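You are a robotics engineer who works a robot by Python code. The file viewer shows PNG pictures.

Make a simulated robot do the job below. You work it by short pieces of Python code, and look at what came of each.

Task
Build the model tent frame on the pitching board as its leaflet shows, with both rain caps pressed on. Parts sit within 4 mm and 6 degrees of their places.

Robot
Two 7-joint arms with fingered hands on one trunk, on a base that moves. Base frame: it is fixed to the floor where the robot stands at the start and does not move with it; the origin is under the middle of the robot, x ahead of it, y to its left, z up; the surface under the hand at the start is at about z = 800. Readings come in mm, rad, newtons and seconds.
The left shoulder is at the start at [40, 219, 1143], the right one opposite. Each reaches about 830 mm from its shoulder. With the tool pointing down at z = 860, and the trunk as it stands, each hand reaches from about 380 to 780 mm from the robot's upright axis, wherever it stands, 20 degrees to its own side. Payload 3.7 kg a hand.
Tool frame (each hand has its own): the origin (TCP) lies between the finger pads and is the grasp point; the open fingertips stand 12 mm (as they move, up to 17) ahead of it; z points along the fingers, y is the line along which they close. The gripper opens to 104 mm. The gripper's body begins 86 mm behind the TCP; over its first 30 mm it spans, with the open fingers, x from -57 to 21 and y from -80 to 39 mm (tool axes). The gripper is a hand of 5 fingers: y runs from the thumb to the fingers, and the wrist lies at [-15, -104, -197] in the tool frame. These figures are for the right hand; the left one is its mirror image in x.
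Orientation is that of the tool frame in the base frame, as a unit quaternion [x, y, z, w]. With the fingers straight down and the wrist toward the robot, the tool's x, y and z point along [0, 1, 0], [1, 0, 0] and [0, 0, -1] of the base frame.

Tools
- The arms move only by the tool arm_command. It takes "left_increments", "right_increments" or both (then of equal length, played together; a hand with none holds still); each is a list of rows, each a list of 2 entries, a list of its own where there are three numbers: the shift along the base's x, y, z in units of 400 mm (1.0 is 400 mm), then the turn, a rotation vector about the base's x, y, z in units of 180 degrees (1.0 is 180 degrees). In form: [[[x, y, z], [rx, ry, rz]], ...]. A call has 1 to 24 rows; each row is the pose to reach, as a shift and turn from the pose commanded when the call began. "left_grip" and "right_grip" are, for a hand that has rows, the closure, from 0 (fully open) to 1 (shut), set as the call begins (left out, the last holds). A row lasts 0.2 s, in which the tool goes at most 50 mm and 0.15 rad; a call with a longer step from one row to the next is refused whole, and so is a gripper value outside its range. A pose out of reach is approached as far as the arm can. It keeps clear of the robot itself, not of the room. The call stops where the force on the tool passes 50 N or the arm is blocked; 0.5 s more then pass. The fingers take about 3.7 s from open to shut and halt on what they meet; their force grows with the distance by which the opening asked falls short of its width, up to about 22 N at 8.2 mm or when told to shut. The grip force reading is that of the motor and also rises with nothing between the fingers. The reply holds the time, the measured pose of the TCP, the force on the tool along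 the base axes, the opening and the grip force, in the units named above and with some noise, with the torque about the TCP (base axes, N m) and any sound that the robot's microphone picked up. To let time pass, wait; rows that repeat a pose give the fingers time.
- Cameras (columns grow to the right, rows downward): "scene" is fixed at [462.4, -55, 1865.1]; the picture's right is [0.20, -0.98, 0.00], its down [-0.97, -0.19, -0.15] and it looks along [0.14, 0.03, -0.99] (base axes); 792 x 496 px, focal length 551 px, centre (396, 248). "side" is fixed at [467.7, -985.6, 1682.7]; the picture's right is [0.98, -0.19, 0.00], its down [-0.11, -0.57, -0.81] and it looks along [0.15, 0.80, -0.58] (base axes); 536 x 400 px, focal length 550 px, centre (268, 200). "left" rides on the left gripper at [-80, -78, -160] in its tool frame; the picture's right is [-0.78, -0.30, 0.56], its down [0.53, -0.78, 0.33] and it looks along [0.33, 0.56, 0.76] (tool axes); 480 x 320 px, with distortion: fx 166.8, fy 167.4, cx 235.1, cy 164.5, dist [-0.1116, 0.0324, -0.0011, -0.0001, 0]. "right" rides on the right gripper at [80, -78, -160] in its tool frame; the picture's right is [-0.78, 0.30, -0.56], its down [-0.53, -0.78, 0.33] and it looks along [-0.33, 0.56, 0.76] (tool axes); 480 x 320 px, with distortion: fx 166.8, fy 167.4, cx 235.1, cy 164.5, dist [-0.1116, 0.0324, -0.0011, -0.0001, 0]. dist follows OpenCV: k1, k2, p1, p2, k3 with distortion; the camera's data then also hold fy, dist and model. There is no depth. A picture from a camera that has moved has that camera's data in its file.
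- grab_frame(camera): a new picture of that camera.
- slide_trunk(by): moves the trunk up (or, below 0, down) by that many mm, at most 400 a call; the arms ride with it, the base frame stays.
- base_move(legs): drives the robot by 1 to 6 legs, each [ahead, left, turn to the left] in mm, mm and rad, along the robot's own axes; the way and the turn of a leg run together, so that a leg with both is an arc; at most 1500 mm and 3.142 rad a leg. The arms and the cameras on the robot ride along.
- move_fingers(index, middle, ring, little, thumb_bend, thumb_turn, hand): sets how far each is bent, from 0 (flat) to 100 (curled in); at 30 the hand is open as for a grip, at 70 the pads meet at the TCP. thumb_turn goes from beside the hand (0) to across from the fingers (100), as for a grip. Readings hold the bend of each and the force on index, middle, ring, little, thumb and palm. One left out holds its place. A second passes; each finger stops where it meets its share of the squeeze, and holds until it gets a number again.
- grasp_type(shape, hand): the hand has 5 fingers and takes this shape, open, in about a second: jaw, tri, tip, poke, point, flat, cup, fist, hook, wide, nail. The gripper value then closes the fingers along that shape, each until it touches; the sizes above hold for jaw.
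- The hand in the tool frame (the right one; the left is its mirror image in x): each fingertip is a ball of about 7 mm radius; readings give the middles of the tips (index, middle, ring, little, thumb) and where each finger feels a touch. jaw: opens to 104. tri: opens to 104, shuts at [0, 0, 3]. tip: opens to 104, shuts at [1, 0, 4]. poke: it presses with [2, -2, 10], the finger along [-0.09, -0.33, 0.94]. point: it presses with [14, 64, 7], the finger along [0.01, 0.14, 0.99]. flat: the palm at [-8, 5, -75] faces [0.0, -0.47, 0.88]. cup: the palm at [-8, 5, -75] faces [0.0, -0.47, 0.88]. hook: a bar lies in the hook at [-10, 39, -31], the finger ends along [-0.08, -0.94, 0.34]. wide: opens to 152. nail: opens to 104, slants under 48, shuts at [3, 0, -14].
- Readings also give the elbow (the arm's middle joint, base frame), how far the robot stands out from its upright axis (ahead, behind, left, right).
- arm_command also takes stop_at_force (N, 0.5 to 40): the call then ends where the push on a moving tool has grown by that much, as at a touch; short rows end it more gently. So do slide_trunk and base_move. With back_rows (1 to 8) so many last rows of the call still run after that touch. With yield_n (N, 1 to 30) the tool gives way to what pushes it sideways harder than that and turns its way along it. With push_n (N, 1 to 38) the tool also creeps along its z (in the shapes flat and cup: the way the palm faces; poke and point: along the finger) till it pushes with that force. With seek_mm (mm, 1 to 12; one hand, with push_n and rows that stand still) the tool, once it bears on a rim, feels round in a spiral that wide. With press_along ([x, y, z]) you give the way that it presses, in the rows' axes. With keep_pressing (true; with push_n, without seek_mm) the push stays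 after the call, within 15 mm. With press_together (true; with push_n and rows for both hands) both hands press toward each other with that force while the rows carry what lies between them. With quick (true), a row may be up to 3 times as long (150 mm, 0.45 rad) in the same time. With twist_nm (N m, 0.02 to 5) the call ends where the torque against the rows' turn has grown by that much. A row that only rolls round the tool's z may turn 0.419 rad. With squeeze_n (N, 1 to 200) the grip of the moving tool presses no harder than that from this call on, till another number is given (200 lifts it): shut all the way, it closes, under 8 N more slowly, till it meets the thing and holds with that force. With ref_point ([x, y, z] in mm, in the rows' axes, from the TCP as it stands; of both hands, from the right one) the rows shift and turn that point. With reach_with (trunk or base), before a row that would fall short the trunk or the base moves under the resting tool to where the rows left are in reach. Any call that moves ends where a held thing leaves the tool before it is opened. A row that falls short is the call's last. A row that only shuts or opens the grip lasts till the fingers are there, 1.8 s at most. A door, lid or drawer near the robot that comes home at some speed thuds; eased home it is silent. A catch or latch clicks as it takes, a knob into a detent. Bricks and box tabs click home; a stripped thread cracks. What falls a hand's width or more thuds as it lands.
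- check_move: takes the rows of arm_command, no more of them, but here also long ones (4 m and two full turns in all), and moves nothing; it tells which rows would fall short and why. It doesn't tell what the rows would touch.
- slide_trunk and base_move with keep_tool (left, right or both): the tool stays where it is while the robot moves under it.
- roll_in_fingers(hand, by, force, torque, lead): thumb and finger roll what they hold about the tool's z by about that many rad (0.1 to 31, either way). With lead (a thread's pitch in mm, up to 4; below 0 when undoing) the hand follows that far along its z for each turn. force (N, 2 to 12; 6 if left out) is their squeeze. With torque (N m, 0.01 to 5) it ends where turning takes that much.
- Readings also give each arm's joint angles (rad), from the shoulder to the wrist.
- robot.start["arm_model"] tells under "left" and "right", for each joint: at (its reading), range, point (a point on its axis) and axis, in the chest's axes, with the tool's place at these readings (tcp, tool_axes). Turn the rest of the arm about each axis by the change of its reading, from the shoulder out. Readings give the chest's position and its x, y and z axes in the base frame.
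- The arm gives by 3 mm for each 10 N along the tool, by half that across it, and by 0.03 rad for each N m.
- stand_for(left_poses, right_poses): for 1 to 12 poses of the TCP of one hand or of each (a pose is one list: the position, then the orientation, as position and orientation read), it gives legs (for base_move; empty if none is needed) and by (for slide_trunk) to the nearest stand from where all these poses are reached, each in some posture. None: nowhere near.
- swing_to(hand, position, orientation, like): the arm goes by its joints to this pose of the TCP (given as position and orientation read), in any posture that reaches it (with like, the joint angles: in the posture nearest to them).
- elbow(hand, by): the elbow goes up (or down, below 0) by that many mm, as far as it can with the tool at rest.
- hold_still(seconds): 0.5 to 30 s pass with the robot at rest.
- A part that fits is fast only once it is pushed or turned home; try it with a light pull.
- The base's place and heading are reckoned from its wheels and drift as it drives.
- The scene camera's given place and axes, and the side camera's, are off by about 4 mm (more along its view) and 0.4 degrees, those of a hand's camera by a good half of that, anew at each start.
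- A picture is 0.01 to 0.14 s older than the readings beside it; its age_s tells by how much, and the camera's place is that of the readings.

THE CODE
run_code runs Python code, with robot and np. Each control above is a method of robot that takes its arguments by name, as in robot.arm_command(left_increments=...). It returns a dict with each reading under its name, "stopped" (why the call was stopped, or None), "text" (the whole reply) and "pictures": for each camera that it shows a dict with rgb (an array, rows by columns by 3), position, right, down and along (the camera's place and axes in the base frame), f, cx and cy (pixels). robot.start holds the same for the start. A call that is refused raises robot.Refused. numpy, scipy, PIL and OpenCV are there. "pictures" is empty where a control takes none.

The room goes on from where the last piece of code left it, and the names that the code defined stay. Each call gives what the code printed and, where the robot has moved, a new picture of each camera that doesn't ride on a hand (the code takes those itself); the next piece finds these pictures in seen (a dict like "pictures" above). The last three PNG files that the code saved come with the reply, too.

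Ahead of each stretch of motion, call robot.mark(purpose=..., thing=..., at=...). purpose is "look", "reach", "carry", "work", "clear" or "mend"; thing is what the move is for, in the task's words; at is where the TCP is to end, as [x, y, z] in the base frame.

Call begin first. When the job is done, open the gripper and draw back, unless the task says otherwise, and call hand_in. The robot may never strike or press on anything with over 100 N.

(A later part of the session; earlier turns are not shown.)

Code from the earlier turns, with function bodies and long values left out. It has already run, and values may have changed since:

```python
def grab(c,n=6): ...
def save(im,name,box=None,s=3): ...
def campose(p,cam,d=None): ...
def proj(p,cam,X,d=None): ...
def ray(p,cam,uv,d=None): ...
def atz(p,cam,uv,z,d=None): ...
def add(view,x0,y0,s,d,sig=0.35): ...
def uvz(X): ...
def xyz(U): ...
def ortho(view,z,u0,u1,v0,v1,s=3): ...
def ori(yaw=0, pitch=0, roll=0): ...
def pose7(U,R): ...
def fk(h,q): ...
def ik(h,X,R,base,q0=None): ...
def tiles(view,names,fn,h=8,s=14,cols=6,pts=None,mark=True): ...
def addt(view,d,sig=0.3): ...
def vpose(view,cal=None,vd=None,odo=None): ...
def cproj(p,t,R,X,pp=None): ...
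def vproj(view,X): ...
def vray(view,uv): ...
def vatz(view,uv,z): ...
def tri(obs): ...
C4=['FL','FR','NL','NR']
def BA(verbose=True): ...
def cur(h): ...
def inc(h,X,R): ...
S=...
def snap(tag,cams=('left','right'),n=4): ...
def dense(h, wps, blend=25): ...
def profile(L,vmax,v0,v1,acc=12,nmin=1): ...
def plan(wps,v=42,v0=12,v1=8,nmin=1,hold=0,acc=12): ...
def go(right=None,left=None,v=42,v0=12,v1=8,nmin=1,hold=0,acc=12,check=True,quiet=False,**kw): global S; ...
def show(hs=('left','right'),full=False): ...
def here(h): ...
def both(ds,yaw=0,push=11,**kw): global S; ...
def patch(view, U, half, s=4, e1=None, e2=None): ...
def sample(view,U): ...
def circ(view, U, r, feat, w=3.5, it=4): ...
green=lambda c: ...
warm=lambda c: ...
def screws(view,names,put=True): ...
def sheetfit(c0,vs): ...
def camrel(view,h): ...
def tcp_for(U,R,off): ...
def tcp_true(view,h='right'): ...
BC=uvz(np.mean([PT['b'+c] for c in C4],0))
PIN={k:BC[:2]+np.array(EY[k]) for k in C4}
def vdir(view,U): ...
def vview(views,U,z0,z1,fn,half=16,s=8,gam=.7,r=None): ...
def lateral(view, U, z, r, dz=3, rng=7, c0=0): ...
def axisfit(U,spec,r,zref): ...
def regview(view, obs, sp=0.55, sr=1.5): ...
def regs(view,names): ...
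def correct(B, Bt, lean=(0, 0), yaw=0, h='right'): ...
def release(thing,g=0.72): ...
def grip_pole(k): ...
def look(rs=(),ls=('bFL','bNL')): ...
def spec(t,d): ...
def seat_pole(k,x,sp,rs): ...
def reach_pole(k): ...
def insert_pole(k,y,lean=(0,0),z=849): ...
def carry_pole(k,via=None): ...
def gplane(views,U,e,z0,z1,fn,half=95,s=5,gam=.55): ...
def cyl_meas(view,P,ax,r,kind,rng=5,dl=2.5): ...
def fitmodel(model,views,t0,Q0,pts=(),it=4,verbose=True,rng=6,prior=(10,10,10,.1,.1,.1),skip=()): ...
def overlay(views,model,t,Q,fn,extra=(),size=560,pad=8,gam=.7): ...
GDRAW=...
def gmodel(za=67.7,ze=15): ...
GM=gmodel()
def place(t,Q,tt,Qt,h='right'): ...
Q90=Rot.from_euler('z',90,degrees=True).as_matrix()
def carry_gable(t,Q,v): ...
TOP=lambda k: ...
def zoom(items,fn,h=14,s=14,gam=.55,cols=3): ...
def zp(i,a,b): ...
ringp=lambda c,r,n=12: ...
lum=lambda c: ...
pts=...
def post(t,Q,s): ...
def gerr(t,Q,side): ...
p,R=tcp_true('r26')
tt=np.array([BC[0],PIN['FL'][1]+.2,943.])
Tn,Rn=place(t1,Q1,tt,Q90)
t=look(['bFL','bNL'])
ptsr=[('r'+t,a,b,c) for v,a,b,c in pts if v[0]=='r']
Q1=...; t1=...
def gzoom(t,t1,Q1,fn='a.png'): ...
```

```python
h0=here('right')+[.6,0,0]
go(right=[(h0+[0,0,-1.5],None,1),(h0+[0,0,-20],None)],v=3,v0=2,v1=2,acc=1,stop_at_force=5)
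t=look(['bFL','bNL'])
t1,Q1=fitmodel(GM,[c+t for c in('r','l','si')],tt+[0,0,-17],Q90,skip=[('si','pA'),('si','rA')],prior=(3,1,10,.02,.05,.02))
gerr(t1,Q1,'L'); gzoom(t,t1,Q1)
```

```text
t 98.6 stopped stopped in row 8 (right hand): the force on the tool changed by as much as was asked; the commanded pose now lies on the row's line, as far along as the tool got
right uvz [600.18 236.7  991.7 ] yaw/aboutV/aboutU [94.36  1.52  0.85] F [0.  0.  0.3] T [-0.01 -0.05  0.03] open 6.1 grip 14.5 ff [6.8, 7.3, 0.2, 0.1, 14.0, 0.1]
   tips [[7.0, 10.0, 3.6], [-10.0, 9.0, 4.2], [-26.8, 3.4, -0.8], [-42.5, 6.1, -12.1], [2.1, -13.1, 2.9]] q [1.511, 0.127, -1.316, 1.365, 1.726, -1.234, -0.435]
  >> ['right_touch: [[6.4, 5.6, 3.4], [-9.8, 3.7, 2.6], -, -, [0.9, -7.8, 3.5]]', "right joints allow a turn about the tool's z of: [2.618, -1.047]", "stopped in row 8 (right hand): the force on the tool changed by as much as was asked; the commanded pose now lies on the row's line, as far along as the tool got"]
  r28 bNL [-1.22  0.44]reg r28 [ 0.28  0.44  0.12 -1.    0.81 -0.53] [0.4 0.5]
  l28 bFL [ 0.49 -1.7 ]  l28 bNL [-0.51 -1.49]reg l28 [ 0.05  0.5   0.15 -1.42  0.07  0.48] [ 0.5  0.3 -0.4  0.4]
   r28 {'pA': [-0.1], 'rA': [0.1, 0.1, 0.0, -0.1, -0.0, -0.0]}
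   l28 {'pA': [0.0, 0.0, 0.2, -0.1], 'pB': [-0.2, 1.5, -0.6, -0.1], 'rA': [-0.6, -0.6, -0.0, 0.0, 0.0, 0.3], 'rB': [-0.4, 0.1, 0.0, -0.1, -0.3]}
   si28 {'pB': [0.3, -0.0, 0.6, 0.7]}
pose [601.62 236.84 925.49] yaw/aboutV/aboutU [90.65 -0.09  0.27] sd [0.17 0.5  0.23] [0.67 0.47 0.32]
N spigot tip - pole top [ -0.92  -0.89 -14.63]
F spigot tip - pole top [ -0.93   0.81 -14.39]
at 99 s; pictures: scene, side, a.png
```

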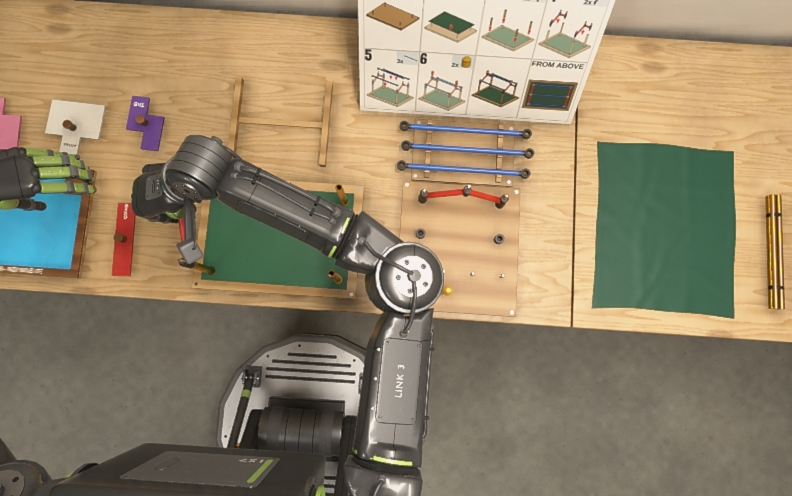

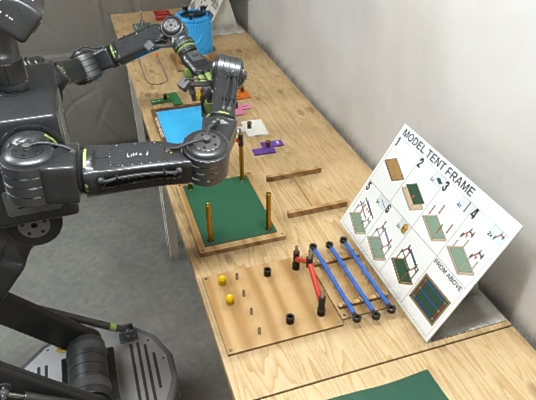

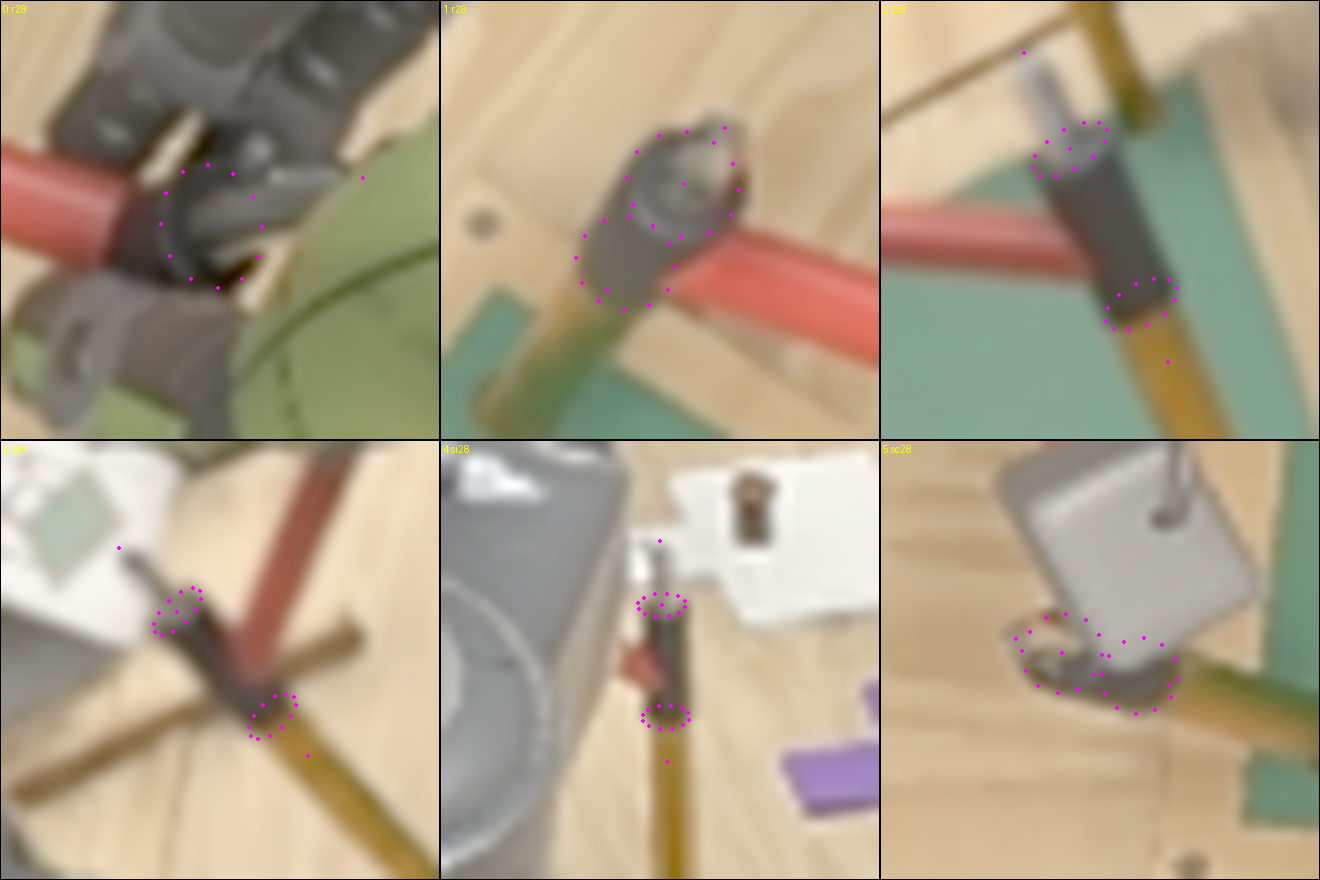

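```python
release('gable')
RG=ori(2); T=tcp_for([694.3,-228.3,890.7],RG,[-2.2,0.2,0]); h0=here('right')
robot.mark(purpose='reach',thing='gable',at=xyz(T).tolist())
go(right=[([h0[0],h0[1],1068],None,20),([h0[0]+15,h0[1]-75,1066],ori(80),40),([T[0],T[1],985],RG,35),(T,RG)],v=42,v0=10,v1=5,acc=9)
go(right=[(here('right'),None)],nmin=1,right_grip=1.0,squeeze_n=14,check=False)
if S['right_finger forces'][4]>5 and min(S['right_finger forces'][:2])>2:
    robot.mark(purpose='carry',thing='gable',at=xyz([601,-3,992]).tolist())
    go(right=[(here('right')+[0,0,50],None)],v=14,v0=3,v1=10,acc=4)
t=look(['bFR','tFL','kNL'])
t2,Q2=fitmodel(GM,[c+t for c in('r','si','sc')],[694.3,-228.3,873],np.eye(3),prior=(3,1.5,1.5,.03,.05,.1),skip=[('sc','pB'),('sc','rB'),('si','pA')])
overlay([c+t for c in('r','l','si','sc')],GDRAW,t2,Q2,'a.png')
```

```text
>> ['left_mean force: [0.01, 0.12, -0.05]', 'right_mean force: [0.05, 0.11, 0.32]', "right joints allow a turn about the tool's z of: [2.618, -1.047]"]
t 104.9 stopped None
right uvz [ 695.36 -225.65  888.1 ] yaw/aboutV/aboutU [2.38 0.07 0.09] F [ 0.19 -0.83  0.6 ] T [0.01 0.01 0.01] open 29.8 grip 0.1 ff [0.0, 0.0, 0.0, 0.0, 0.1, 0.1]
   tips [[6.4, 21.7, 3.2], [-11.2, 21.7, 3.7], [-27.4, 22.6, 0.2], [-43.3, 24.7, -12.1], [0.0, -24.2, 3.2]] q [1.295, 1.148, -1.393, 1.724, 1.072, -0.972, 0.66]
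  >> ["right joints allow a turn about the tool's z of: [2.793, -2.094]"]
t 106.6 stopped None
right uvz [ 695.44 -225.86  888.  ] yaw/aboutV/aboutU [2.38 0.07 0.09] F [0.18 0.58 0.6 ] T [-0.   -0.02  0.04] open 6.9 grip 14.2 ff [7.0, 4.1, 1.9, 0.1, 11.9, 0.0]
   tips [[6.1, 10.4, 3.5], [-11.1, 10.2, 4.3], [-28.0, 3.9, -0.5], [-43.0, 5.8, -12.5], [1.7, -11.8, 3.4]] q [1.295, 1.148, -1.393, 1.724, 1.07, -0.972, 0.661]
  >> ['left_mean force: [0.1, 0.09, -0.23]', 'right_mean force: [-0.09, 0.14, -0.06]', 'right_touch: [[5.8, 4.7, 3.9], [-10.2, 4.6, 3.7], [-24.7, 3.3, 7.0], -, [-1.4, -8.0, 3.1]]', "right joints allow a turn about the tool's z of: [2.793, -2.094]"]
t 108.3 stopped None
right uvz [ 695.87 -224.1   938.7 ] yaw/aboutV/aboutU [2.38 0.07 0.09] F [ 0.03 -0.51 -0.1 ] T [0.01 0.02 0.01] open 6.8 grip 13.8 ff [7.1, 4.4, 2.2, 0.1, 12.5, 0.0]
   tips [[6.1, 10.4, 3.5], [-11.1, 10.2, 4.3], [-28.0, 3.9, -0.5], [-43.0, 5.8, -12.5], [1.7, -11.8, 3.4]] q [1.433, 1.161, -1.403, 1.744, 1.164, -1.073, 0.623]
  >> ['right_touch: [[5.4, 4.4, 3.9], [-9.7, 4.8, 3.4], [-23.9, 3.4, 6.7], -, [-1.1, -8.0, 2.9]]', "right joints allow a turn about the tool's z of: [2.793, -2.094]"]
  r29 bFR [0.03 0.01]  r29 tFL [0.3  0.12]  r29 kNL [0.4  0.44]reg r29 [ 0.06  0.15 -0.09 -0.54 -0.01  0.23] [-0.  -0.6 -0.3  0.1  0.4  0.8]
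  l29 bFL [ 2.28 -2.45]  l29 bNL [ 1.69 -2.88]reg l29 [ 0.68  0.66 -0.42 -1.46  2.65  1.12] [-0.1  0.1  1.1  0.7]
   r29 {'pA': [-0.3], 'pB': [0.4], 'rA': [0.1, 0.3, 0.4, -0.0, 0.1, 0.2]}
   si29 {'pB': [0.3, 0.2, 0.0, -0.1], 'rA': [-1.9, -0.3], 'rB': [-0.4, -0.3, 0.3, 0.3, -0.0, -0.1]}
   sc29 {'pA': [-0.3], 'rA': [-0.5, 0.0, -0.4, -0.7, -0.5, -0.1]}
pose [ 692.59 -227.51  871.23] yaw/aboutV/aboutU [-0.28  2.73 -0.08] sd [0.53 0.39 0.96] [0.93 0.82 0.25]
at 108 s; pictures: scene, side, a.png
```

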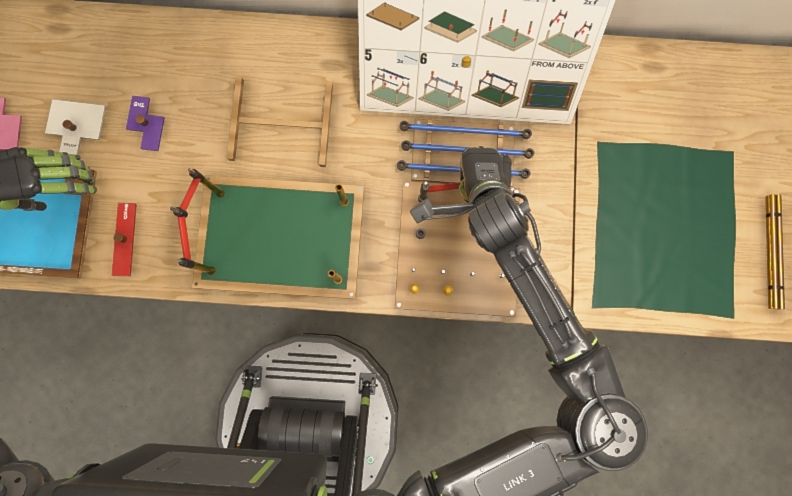

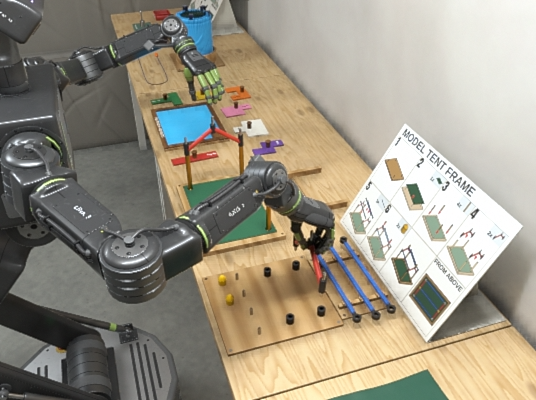

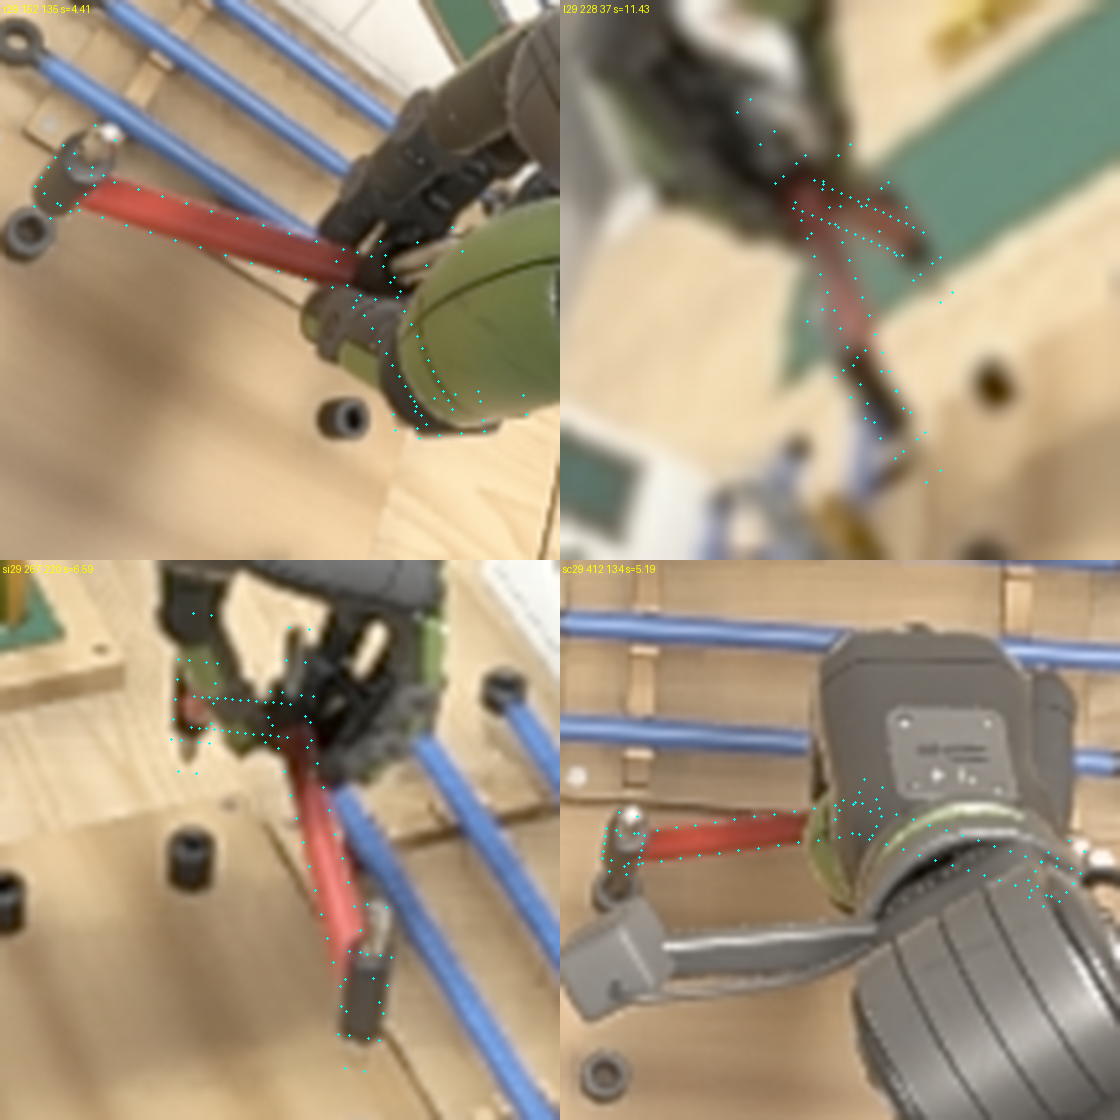

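```python
tt=carry_gable(t2,Q2,PIN['FR'][1])
t=look(['bFR','bNR','tNL'])
for k in ['NR','FR']:
    uv,U,r,e=circ('r'+t,TOP(k),4,lum,2.5); print(k,(U-TOP(k))[:2],'r %.1f e %.2f'%(r,e))
t2,Q2=fitmodel(GM,[c+t for c in('r','l','si','sc')],tt,Q90,skip=[('r','pB')])
gerr(t2,Q2,'R')
overlay([c+t for c in('r','l','si','sc')],GDRAW,t2,Q2,'b.png',extra=[TOP('FR'),TOP('NR')],size=650)
gzoom(t,t2,Q2)
```

```text
t 113.5 stopped None
right uvz [ 601.36   -3.97 1016.8 ] yaw/aboutV/aboutU [92.26 -2.89  0.21] F [-0.57  0.28 -0.3 ] T [-0.01  0.    0.02] open 5.3 grip 13.8 ff [5.9, 4.3, 3.2, 0.1, 13.2, 0.0]
   tips [[5.4, 8.8, 4.4], [-11.1, 10.2, 4.3], [-28.0, 3.9, -0.5], [-43.0, 5.8, -12.5], [0.1, -13.5, 2.7]] q [1.449, 0.801, -1.182, 1.688, 1.981, -1.353, -0.723]
  >> ['right_touch: [[6.3, 4.3, 4.7], [-9.5, 5.2, 3.7], [-23.7, 3.6, 9.0], -, [-2.9, -8.5, 2.6]]', "right joints allow a turn about the tool's z of: [3.84, -2.269]"]
  r30 bFR [-0.51  1.73]  r30 bNR [0.16 1.95]  r30 tNL [-0.02  2.18]reg r30 [-0.11  0.57 -0.97 -1.82 -1.35 -1.15] [ 0.7  0.1 -0.4 -0.1 -0.3  0.6]
  l30 bFL [ 1.92 -1.83]  l30 bNL [ 1.27 -2.04]reg l30 [ 0.56  0.45 -0.28 -1.05  2.04  0.75] [0.1 0.1 0.7 0.5]
NR [-1.1  1.1] r 4.8 e 0.21
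FR [-0.23 -0.34] r 3.8 e 0.36
   r30 {'pA': [0.1], 'rA': [0.6, 0.5, 0.5, 0.4, 0.2, 0.1]}
   l30 {'pA': [-0.2, -0.5, 0.5, -0.0], 'pB': [-0.3, -0.5, -0.3], 'rA': [0.1, -0.0, -0.0, -0.1, 0.5, -0.0], 'rB': [0.3, -0.0, -0.2, -0.0, 0.1, -0.2]}
   si30 {'pA': [-2.1], 'pB': [0.3, -0.3, 0.9, -0.2], 'rB': [0.4, 0.3, 0.0, -0.0, 0.0, 0.1]}
   sc30 {'rA': [-0.6, -0.6, -0.5, -0.4, -0.4, -0.5]}
pose [602.67  -5.67 951.55] yaw/aboutV/aboutU [92.97  3.73 -0.1 ] sd [0.18 0.89 0.2 ] [1.43 0.47 0.4 ]
N spigot tip - pole top [-0.48 -6.51 16.46]
F spigot tip - pole top [-1.    1.26  6.7 ]
at 114 s; pictures: scene, side, b.png, a.png
```

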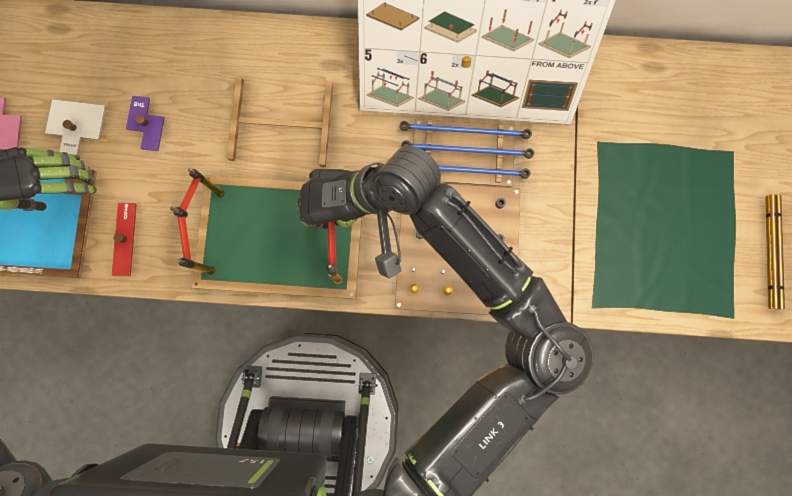

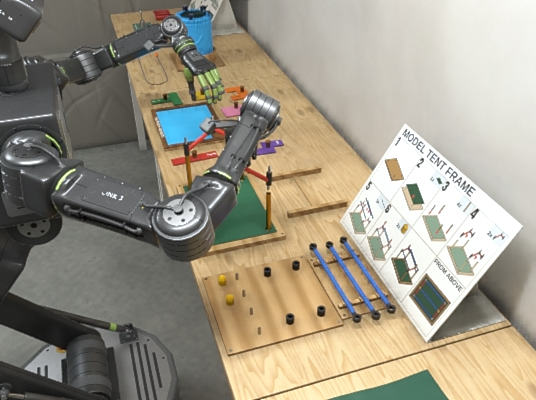

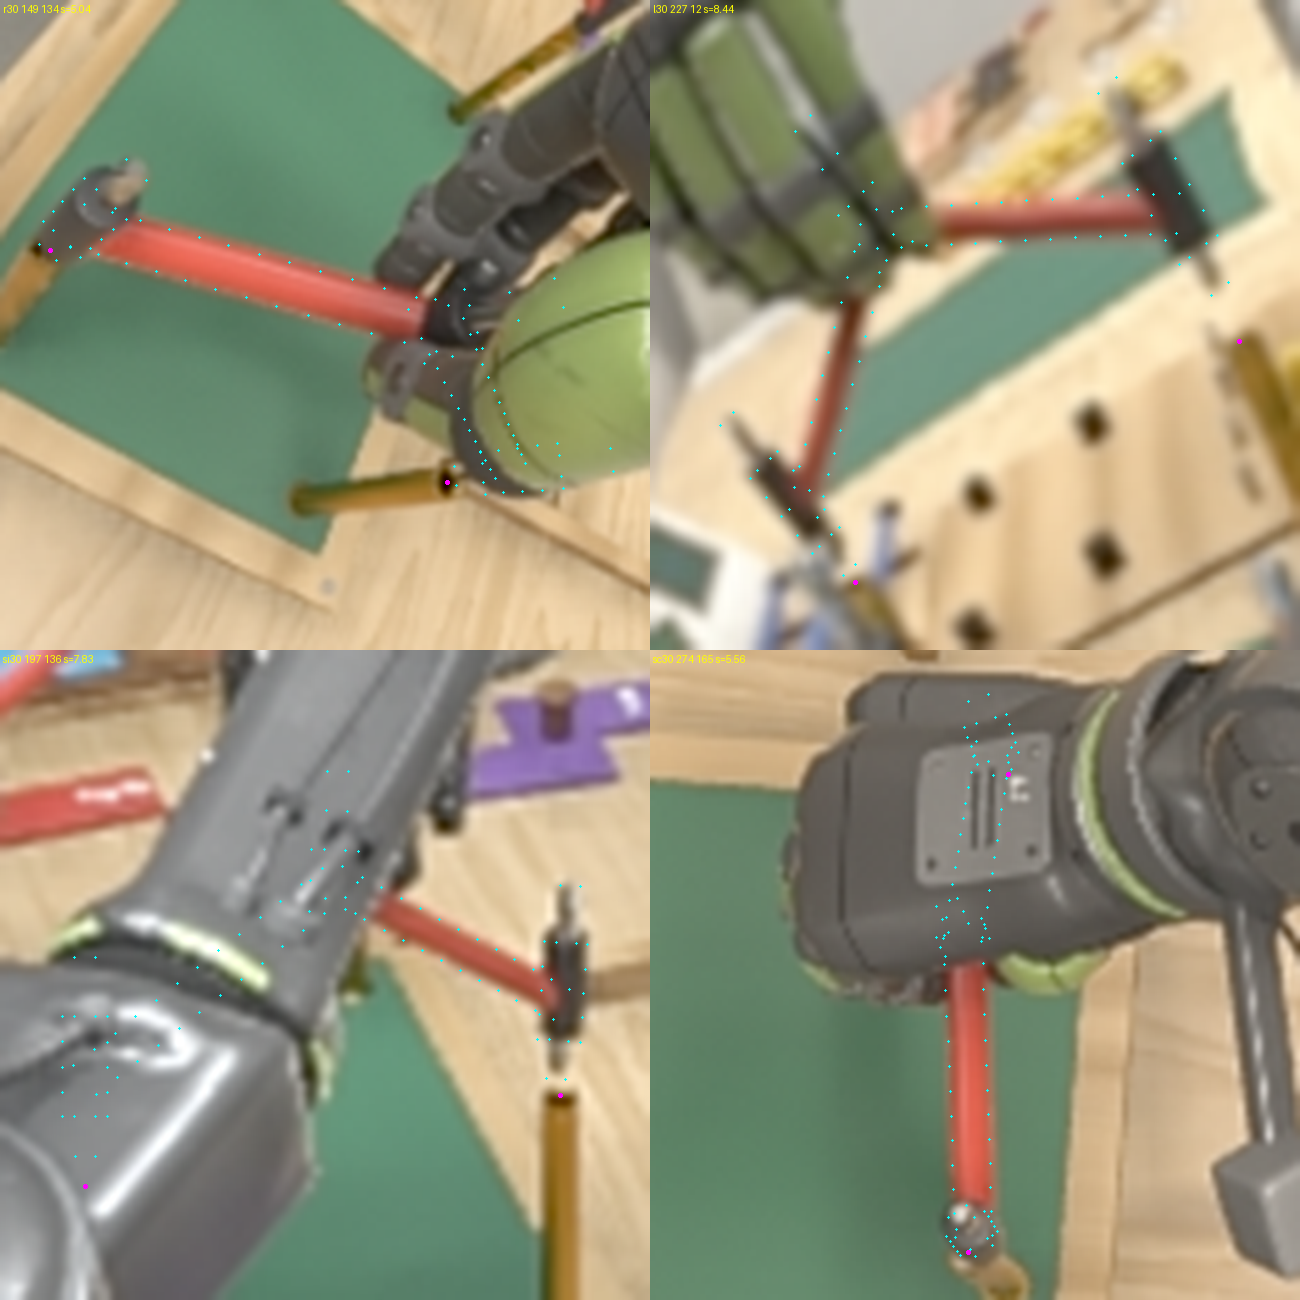

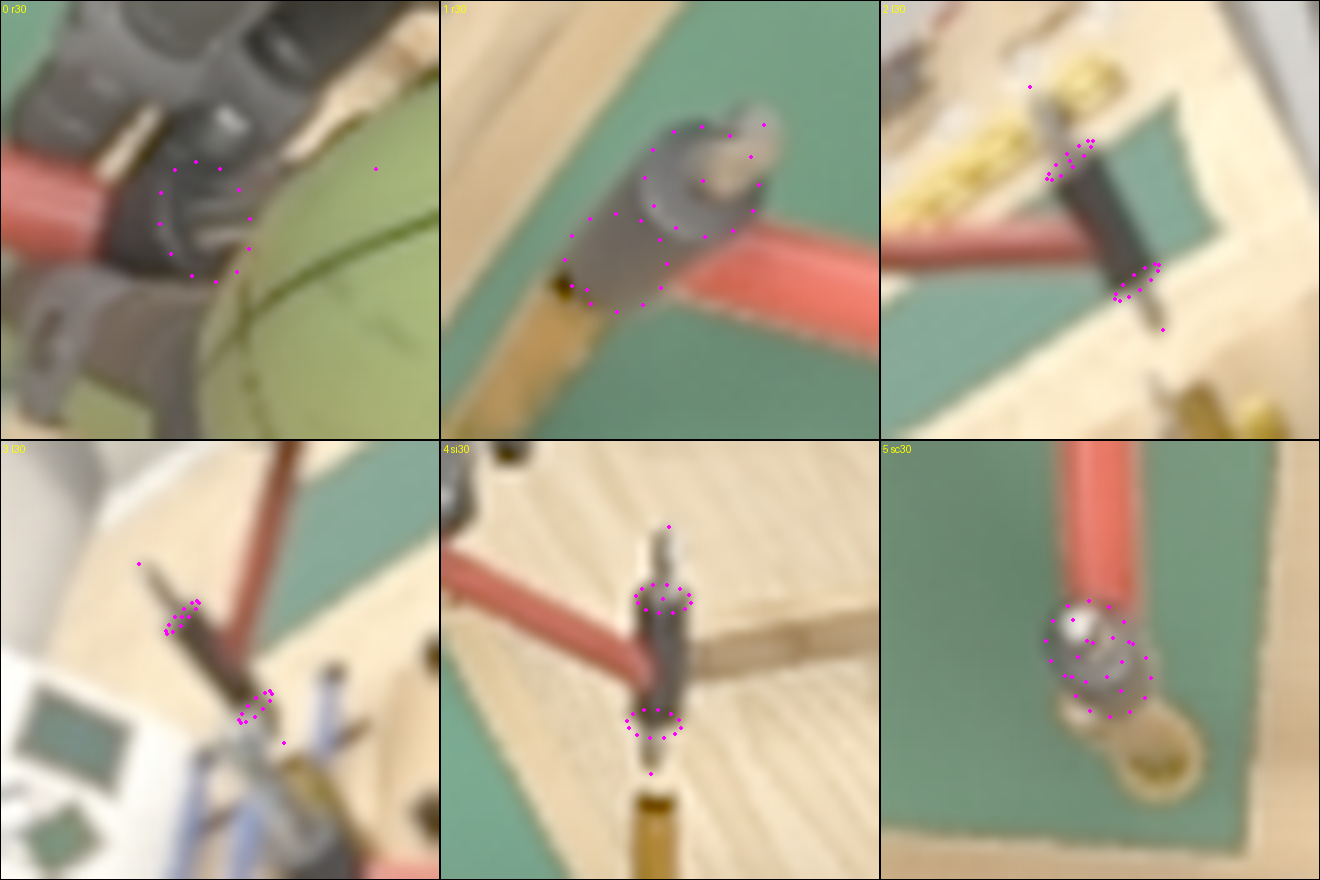

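```python
pts=[('r30',[0,75,36.3],zp(1,705,180),.3),('r30',[0,75,56],zp(1,757,126),.5),('r30',[0,75,1.3],zp(1,617,268),.5),('r30',[0,0,80],zp(0,207,222),.6),
('l30',[0,75,1.3],zp(2,1138,281),.4),('si30',[0,-75,1.3],zp(4,657,718),.4),('si30',[0,-75,36.3],zp(4,661,598),.4),('si30',[0,-75,56],zp(4,662,530),.5),
('sc30',[0,75,36.3],zp(5,1090,643),.3),('sc30',[0,75,56],zp(5,1078,622),.4)]
t2,Q2=fitmodel(GM,[c+t for c in('r','l','si','sc')],t2,Q2,pts=pts,skip=[('r','pB'),('si','pA')])
gerr(t2,Q2,'R')
p,R=tcp_true('r30'); print('hub in tool',R.T@(xyz(t2+Q2@[0,0,63.5])-p))
zoom([('r30',post(t2,Q2,-1)+[TOP('FR')]),('si30',post(t2,Q2,-1)+[TOP('FR')])],'a.png',h=20,s=16)
```

```text
r30 {'pA': [0.1], 'rA': [0.6, 0.6, 0.5, 0.5, 0.3, 0.2], 'pt': [-0.3, 0.2, 0.5, 0.0, -0.1, -0.5, -0.2, -0.1]}
   l30 {'pA': [-0.2, -0.6, 0.4, -0.1], 'pB': [-0.2, -0.4, -0.3], 'rA': [0.1, 0.0, 0.0, -0.1, 0.5, -0.0], 'rB': [0.3, -0.0, -0.2, -0.1, 0.0, -0.2], 'pt': [-0.1, 0.2]}
   si30 {'pB': [0.5, -0.3, 0.9, -0.0], 'rB': [0.4, 0.3, 0.1, 0.1, 0.2, 0.2], 'pt': [-0.3, 0.5, 0.2, 0.0, 0.6, -0.4]}
   sc30 {'rA': [-0.6, -0.6, -0.5, -0.3, -0.3, -0.4], 'pt': [-0.1, -0.1, -0.3, -0.1]}
pose [602.67  -5.53 951.58] yaw/aboutV/aboutU [93.13  3.62  0.06] sd [0.16 0.52 0.19] [0.64 0.26 0.28]
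N spigot tip - pole top [-0.46 -6.56 16.33]
F spigot tip - pole top [-0.98  1.64  6.88]
hub in tool [-5.65 -0.79  2.36]
at 114 s; pictures: a.png
```

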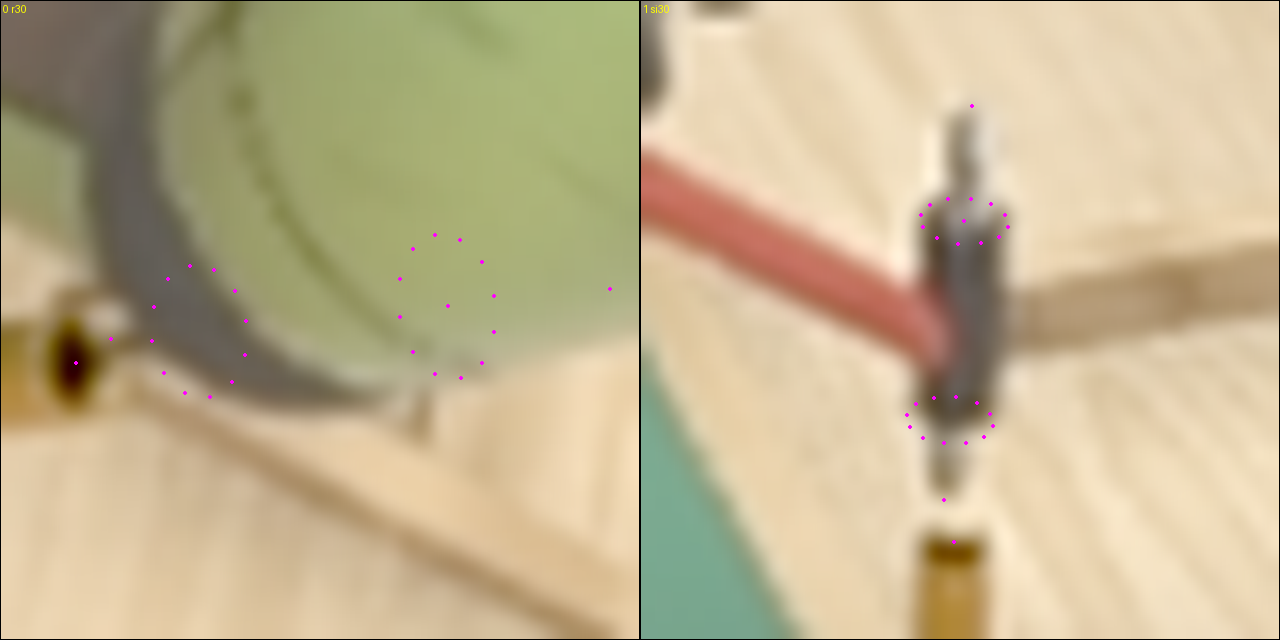

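```python
tt=np.array([BC[0],PIN['FR'][1]-.5,944.]); Tn,Rn=place(t2,Q2,tt,Q90)
go(right=[(Tn,Rn)],v=7,v0=5,v1=4)
t=look(['bFR','bNR','tNL'])
for k in ['FR']:
    uv,U,r,e=circ('r'+t,TOP(k),4,lum,2.5); print(k,(U-TOP(k))[:2],'r %.1f e %.2f'%(r,e))
ptsr=[('r'+t,a,b,c) for v,a,b,c in pts if v[0]=='r']
t2,Q2=fitmodel(GM,[c+t for c in('r','l','si','sc')],tt,Q90,pts=ptsr,skip=[('r','pB'),('si','pA')])
gerr(t2,Q2,'R')
zoom([('r'+t,post(t2,Q2,-1)+[TOP('FR')]),('si'+t,post(t2,Q2,-1)+[TOP('FR')])],'b.png',h=20,s=16)
gzoom(t,t2,Q2)
```

```text
t 114.8 stopped None
right uvz [ 597.87   -1.38 1010.8 ] yaw/aboutV/aboutU [89.35 -2.33 -3.24] F [ 0.42 -0.66 -0.8 ] T [ 0.02 -0.02  0.01] open 5.3 grip 14.0 ff [6.1, 4.6, 2.8, 0.0, 12.9, 0.0]
   tips [[5.4, 8.8, 4.4], [-11.1, 10.2, 4.3], [-28.0, 3.9, -0.5], [-43.0, 5.8, -12.5], [0.1, -13.5, 2.7]] q [1.435, 0.84, -1.189, 1.787, 1.901, -1.271, -0.649]
  >> ['right_touch: [[5.6, 5.1, 3.8], [-10.7, 5.4, 3.8], [-23.8, 3.9, 7.7], -, [-1.7, -8.4, 3.4]]', "right joints allow a turn about the tool's z of: [3.316, -2.443]"]
  r31 bFR [-1.77 -0.62]  r31 bNR [-0.35  0.87]  r31 tNL [-0.86  1.14]reg r31 [ 0.34  0.18 -0.6   0.19 -0.25 -3.16] [ 2.  -1.3 -0.7  0.1 -0.1  0.9]
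  l31 bFL [ 2.04 -1.7 ]  l31 bNL [ 1.43 -1.99]reg l31 [ 0.6   0.41 -0.3  -0.91  2.21  0.76] [0.1 0.  0.7 0.5]
FR [-0.42 -1.33] r 4.1 e 0.44
   r31 {'pA': [-0.1], 'rA': [0.3, 0.3, 0.2, 0.2, 0.0, -0.1], 'pt': [-0.1, 0.1, 0.7, -0.2, 0.1, -0.7, 0.2, -0.2]}
   l31 {'pA': [-0.4, -1.0, 0.5, -0.0], 'pB': [-0.2, -0.4, -0.9, -0.5], 'rA': [-0.9, -0.7, -0.1, -0.3, 0.1, 0.2], 'rB': [0.6, -0.4, -0.3, -0.2, -0.5, -0.6]}
   si31 {'pB': [0.2, -0.3, 0.9, 0.2], 'rB': [0.4, -0.1, -0.1, 0.2, -0.0, 0.0]}
   sc31 {'rA': [-0.0, -0.1, -0.1, -0.0, 0.0, -0.1], 'rB': [0.7]}
pose [603.32  -3.32 944.71] yaw/aboutV/aboutU [90.31  0.05  0.09] sd [0.18 0.55 0.23] [0.62 0.34 0.31]
N spigot tip - pole top [ 0.75 -0.65  4.77]
F spigot tip - pole top [0.75 0.17 4.65]
at 115 s; pictures: scene, side, b.png, a.png
```

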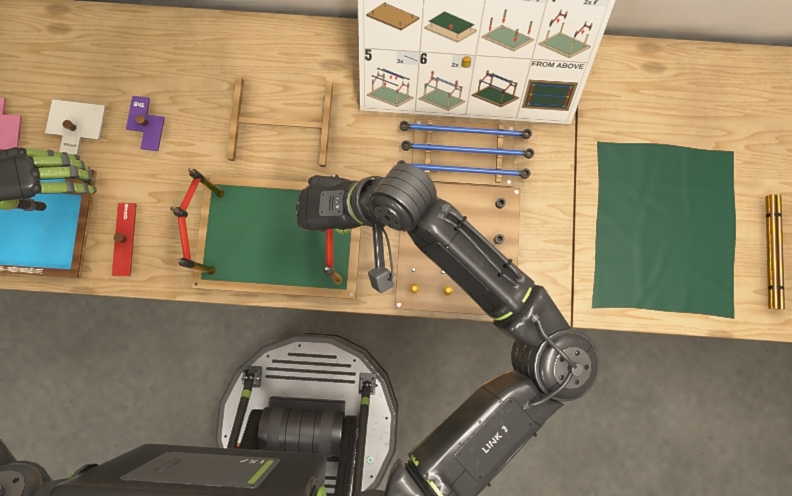

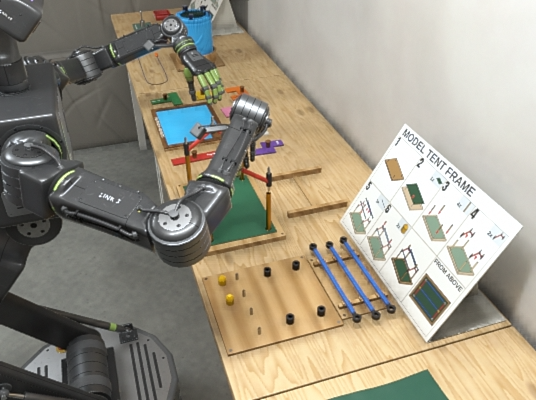

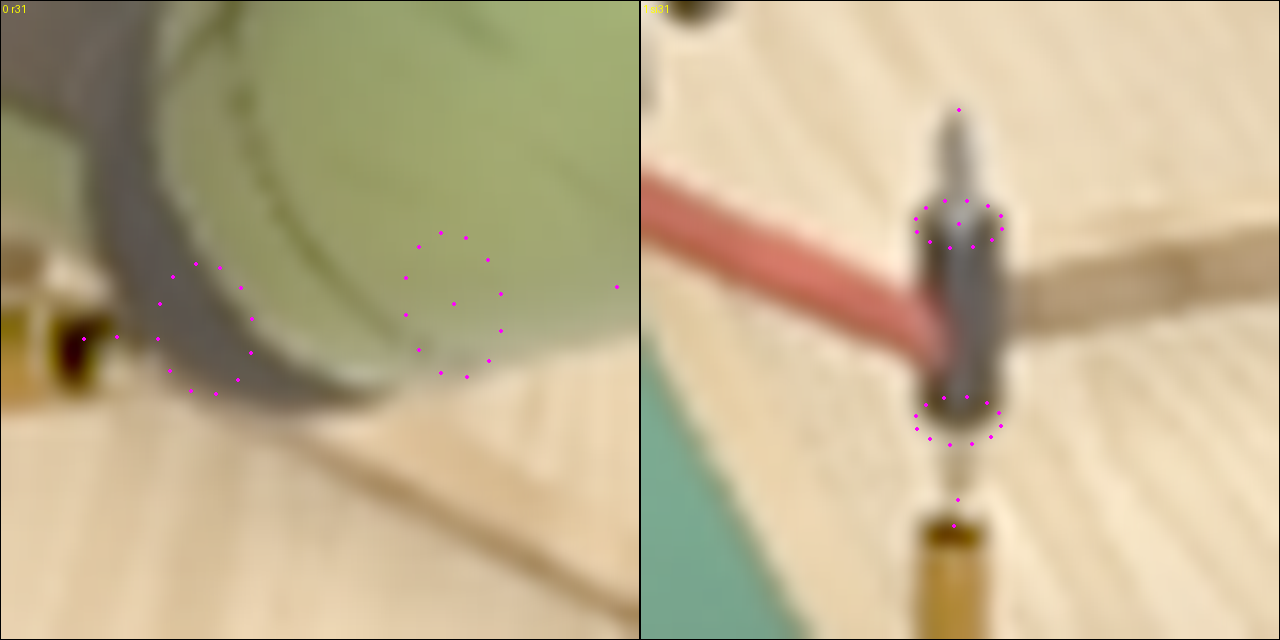

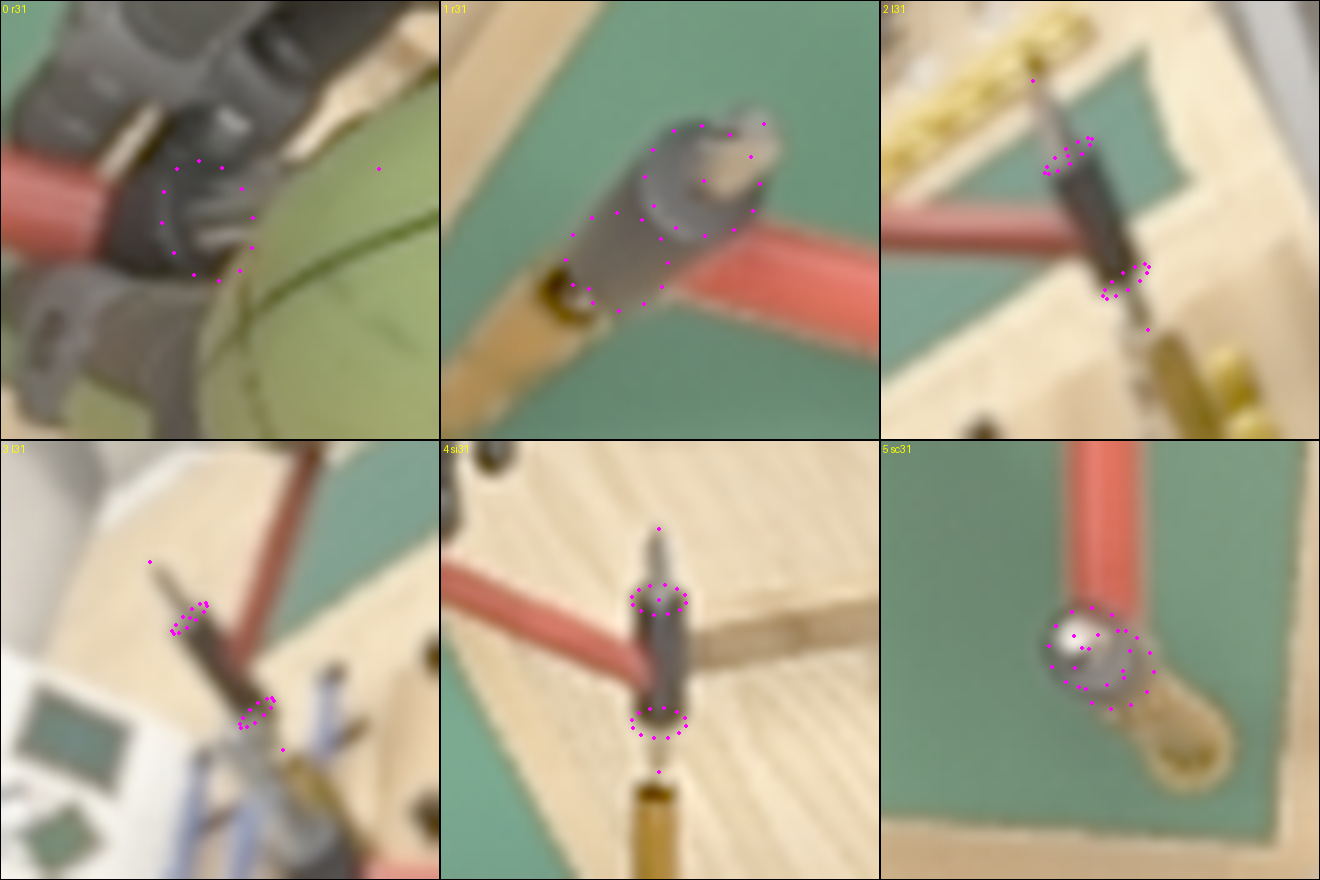

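```python
Tn,Rn=correct(t2,t2+[-.8,-.45,-3.5],(0,0),0.5)
go(right=[(Tn,Rn,1),(Tn+[0,0,-18.5],Rn)],v=3,v0=2.5,v1=2,acc=1,stop_at_force=5)
t=look(['bFR','bNR','tNL'])
t2,Q2=fitmodel(GM,[c+t for c in('r','l','si','sc')],tt+[0,0,-18],Q90,skip=[('r','pB'),('si','pA')],prior=(3,1,10,.02,.05,.02))
gerr(t2,Q2,'R'); gzoom(t,t2,Q2)
```

```text
t 116.6 stopped None
right uvz [597.62  -3.27 989.8 ] yaw/aboutV/aboutU [89.03 -2.64 -3.94] F [0.73 0.2  3.3 ] T [-0.   -0.01  0.  ] open 5.3 grip 13.8 ff [6.4, 4.6, 4.2, 0.0, 13.3, 0.0]
   tips [[5.4, 8.8, 4.4], [-11.1, 10.2, 4.3], [-28.0, 3.9, -0.5], [-43.0, 5.8, -12.5], [0.1, -13.5, 2.7]] q [1.391, 0.859, -1.197, 1.815, 1.864, -1.227, -0.66]
  >> ['right_touch: [[5.6, 4.9, 4.3], [-10.9, 4.5, 4.1], [-23.3, 4.5, 7.5], -, [-1.9, -8.4, 3.0]]', "right joints allow a turn about the tool's z of: [3.665, -2.618]"]
  r32 bFR [1.36 2.19]  r32 bNR [1.14 2.12]reg r32 [-0.74  0.55 -0.7  -1.73 -2.53 -0.07] [-0.1  0.4 -0.7  0.3]
  l32 bFL [ 1.84 -1.99]  l32 bNL [ 1.1  -2.12]reg l32 [ 0.52  0.5  -0.24 -1.22  1.88  0.76] [0.2 0.2 0.6 0.5]
   r32 {'pA': [-0.0], 'rA': [0.7, 0.7, 0.5, 0.3, 0.1, -0.1]}
   l32 {'pA': [-0.4, -1.1, 0.5, 0.1], 'pB': [-0.7, -0.5, -1.6, -0.2], 'rA': [-0.6, -0.5, -0.4, 0.3, 0.2, 0.6], 'rB': [0.3, -0.1, 0.1, -0.3, -0.1, -0.2]}
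   si32 {'pB': [0.1, -0.2, 0.8, -0.0], 'rA': [1.0], 'rB': [0.2, 0.3, 0.4, 0.0, 0.1, 0.4]}
   sc32 {'rA': [-0.1, -0.2, -0.2, -0.3, -0.4, -0.4], 'rB': [1.3]}
pose [601.61  -4.12 925.05] yaw/aboutV/aboutU [89.74  0.77  0.4 ] sd [0.21 0.56 0.24] [0.71 0.51 0.35]
N spigot tip - pole top [ -1.12  -0.63 -13.94]
F spigot tip - pole top [ -1.14  -1.29 -15.95]
at 117 s; pictures: scene, side, a.png
```

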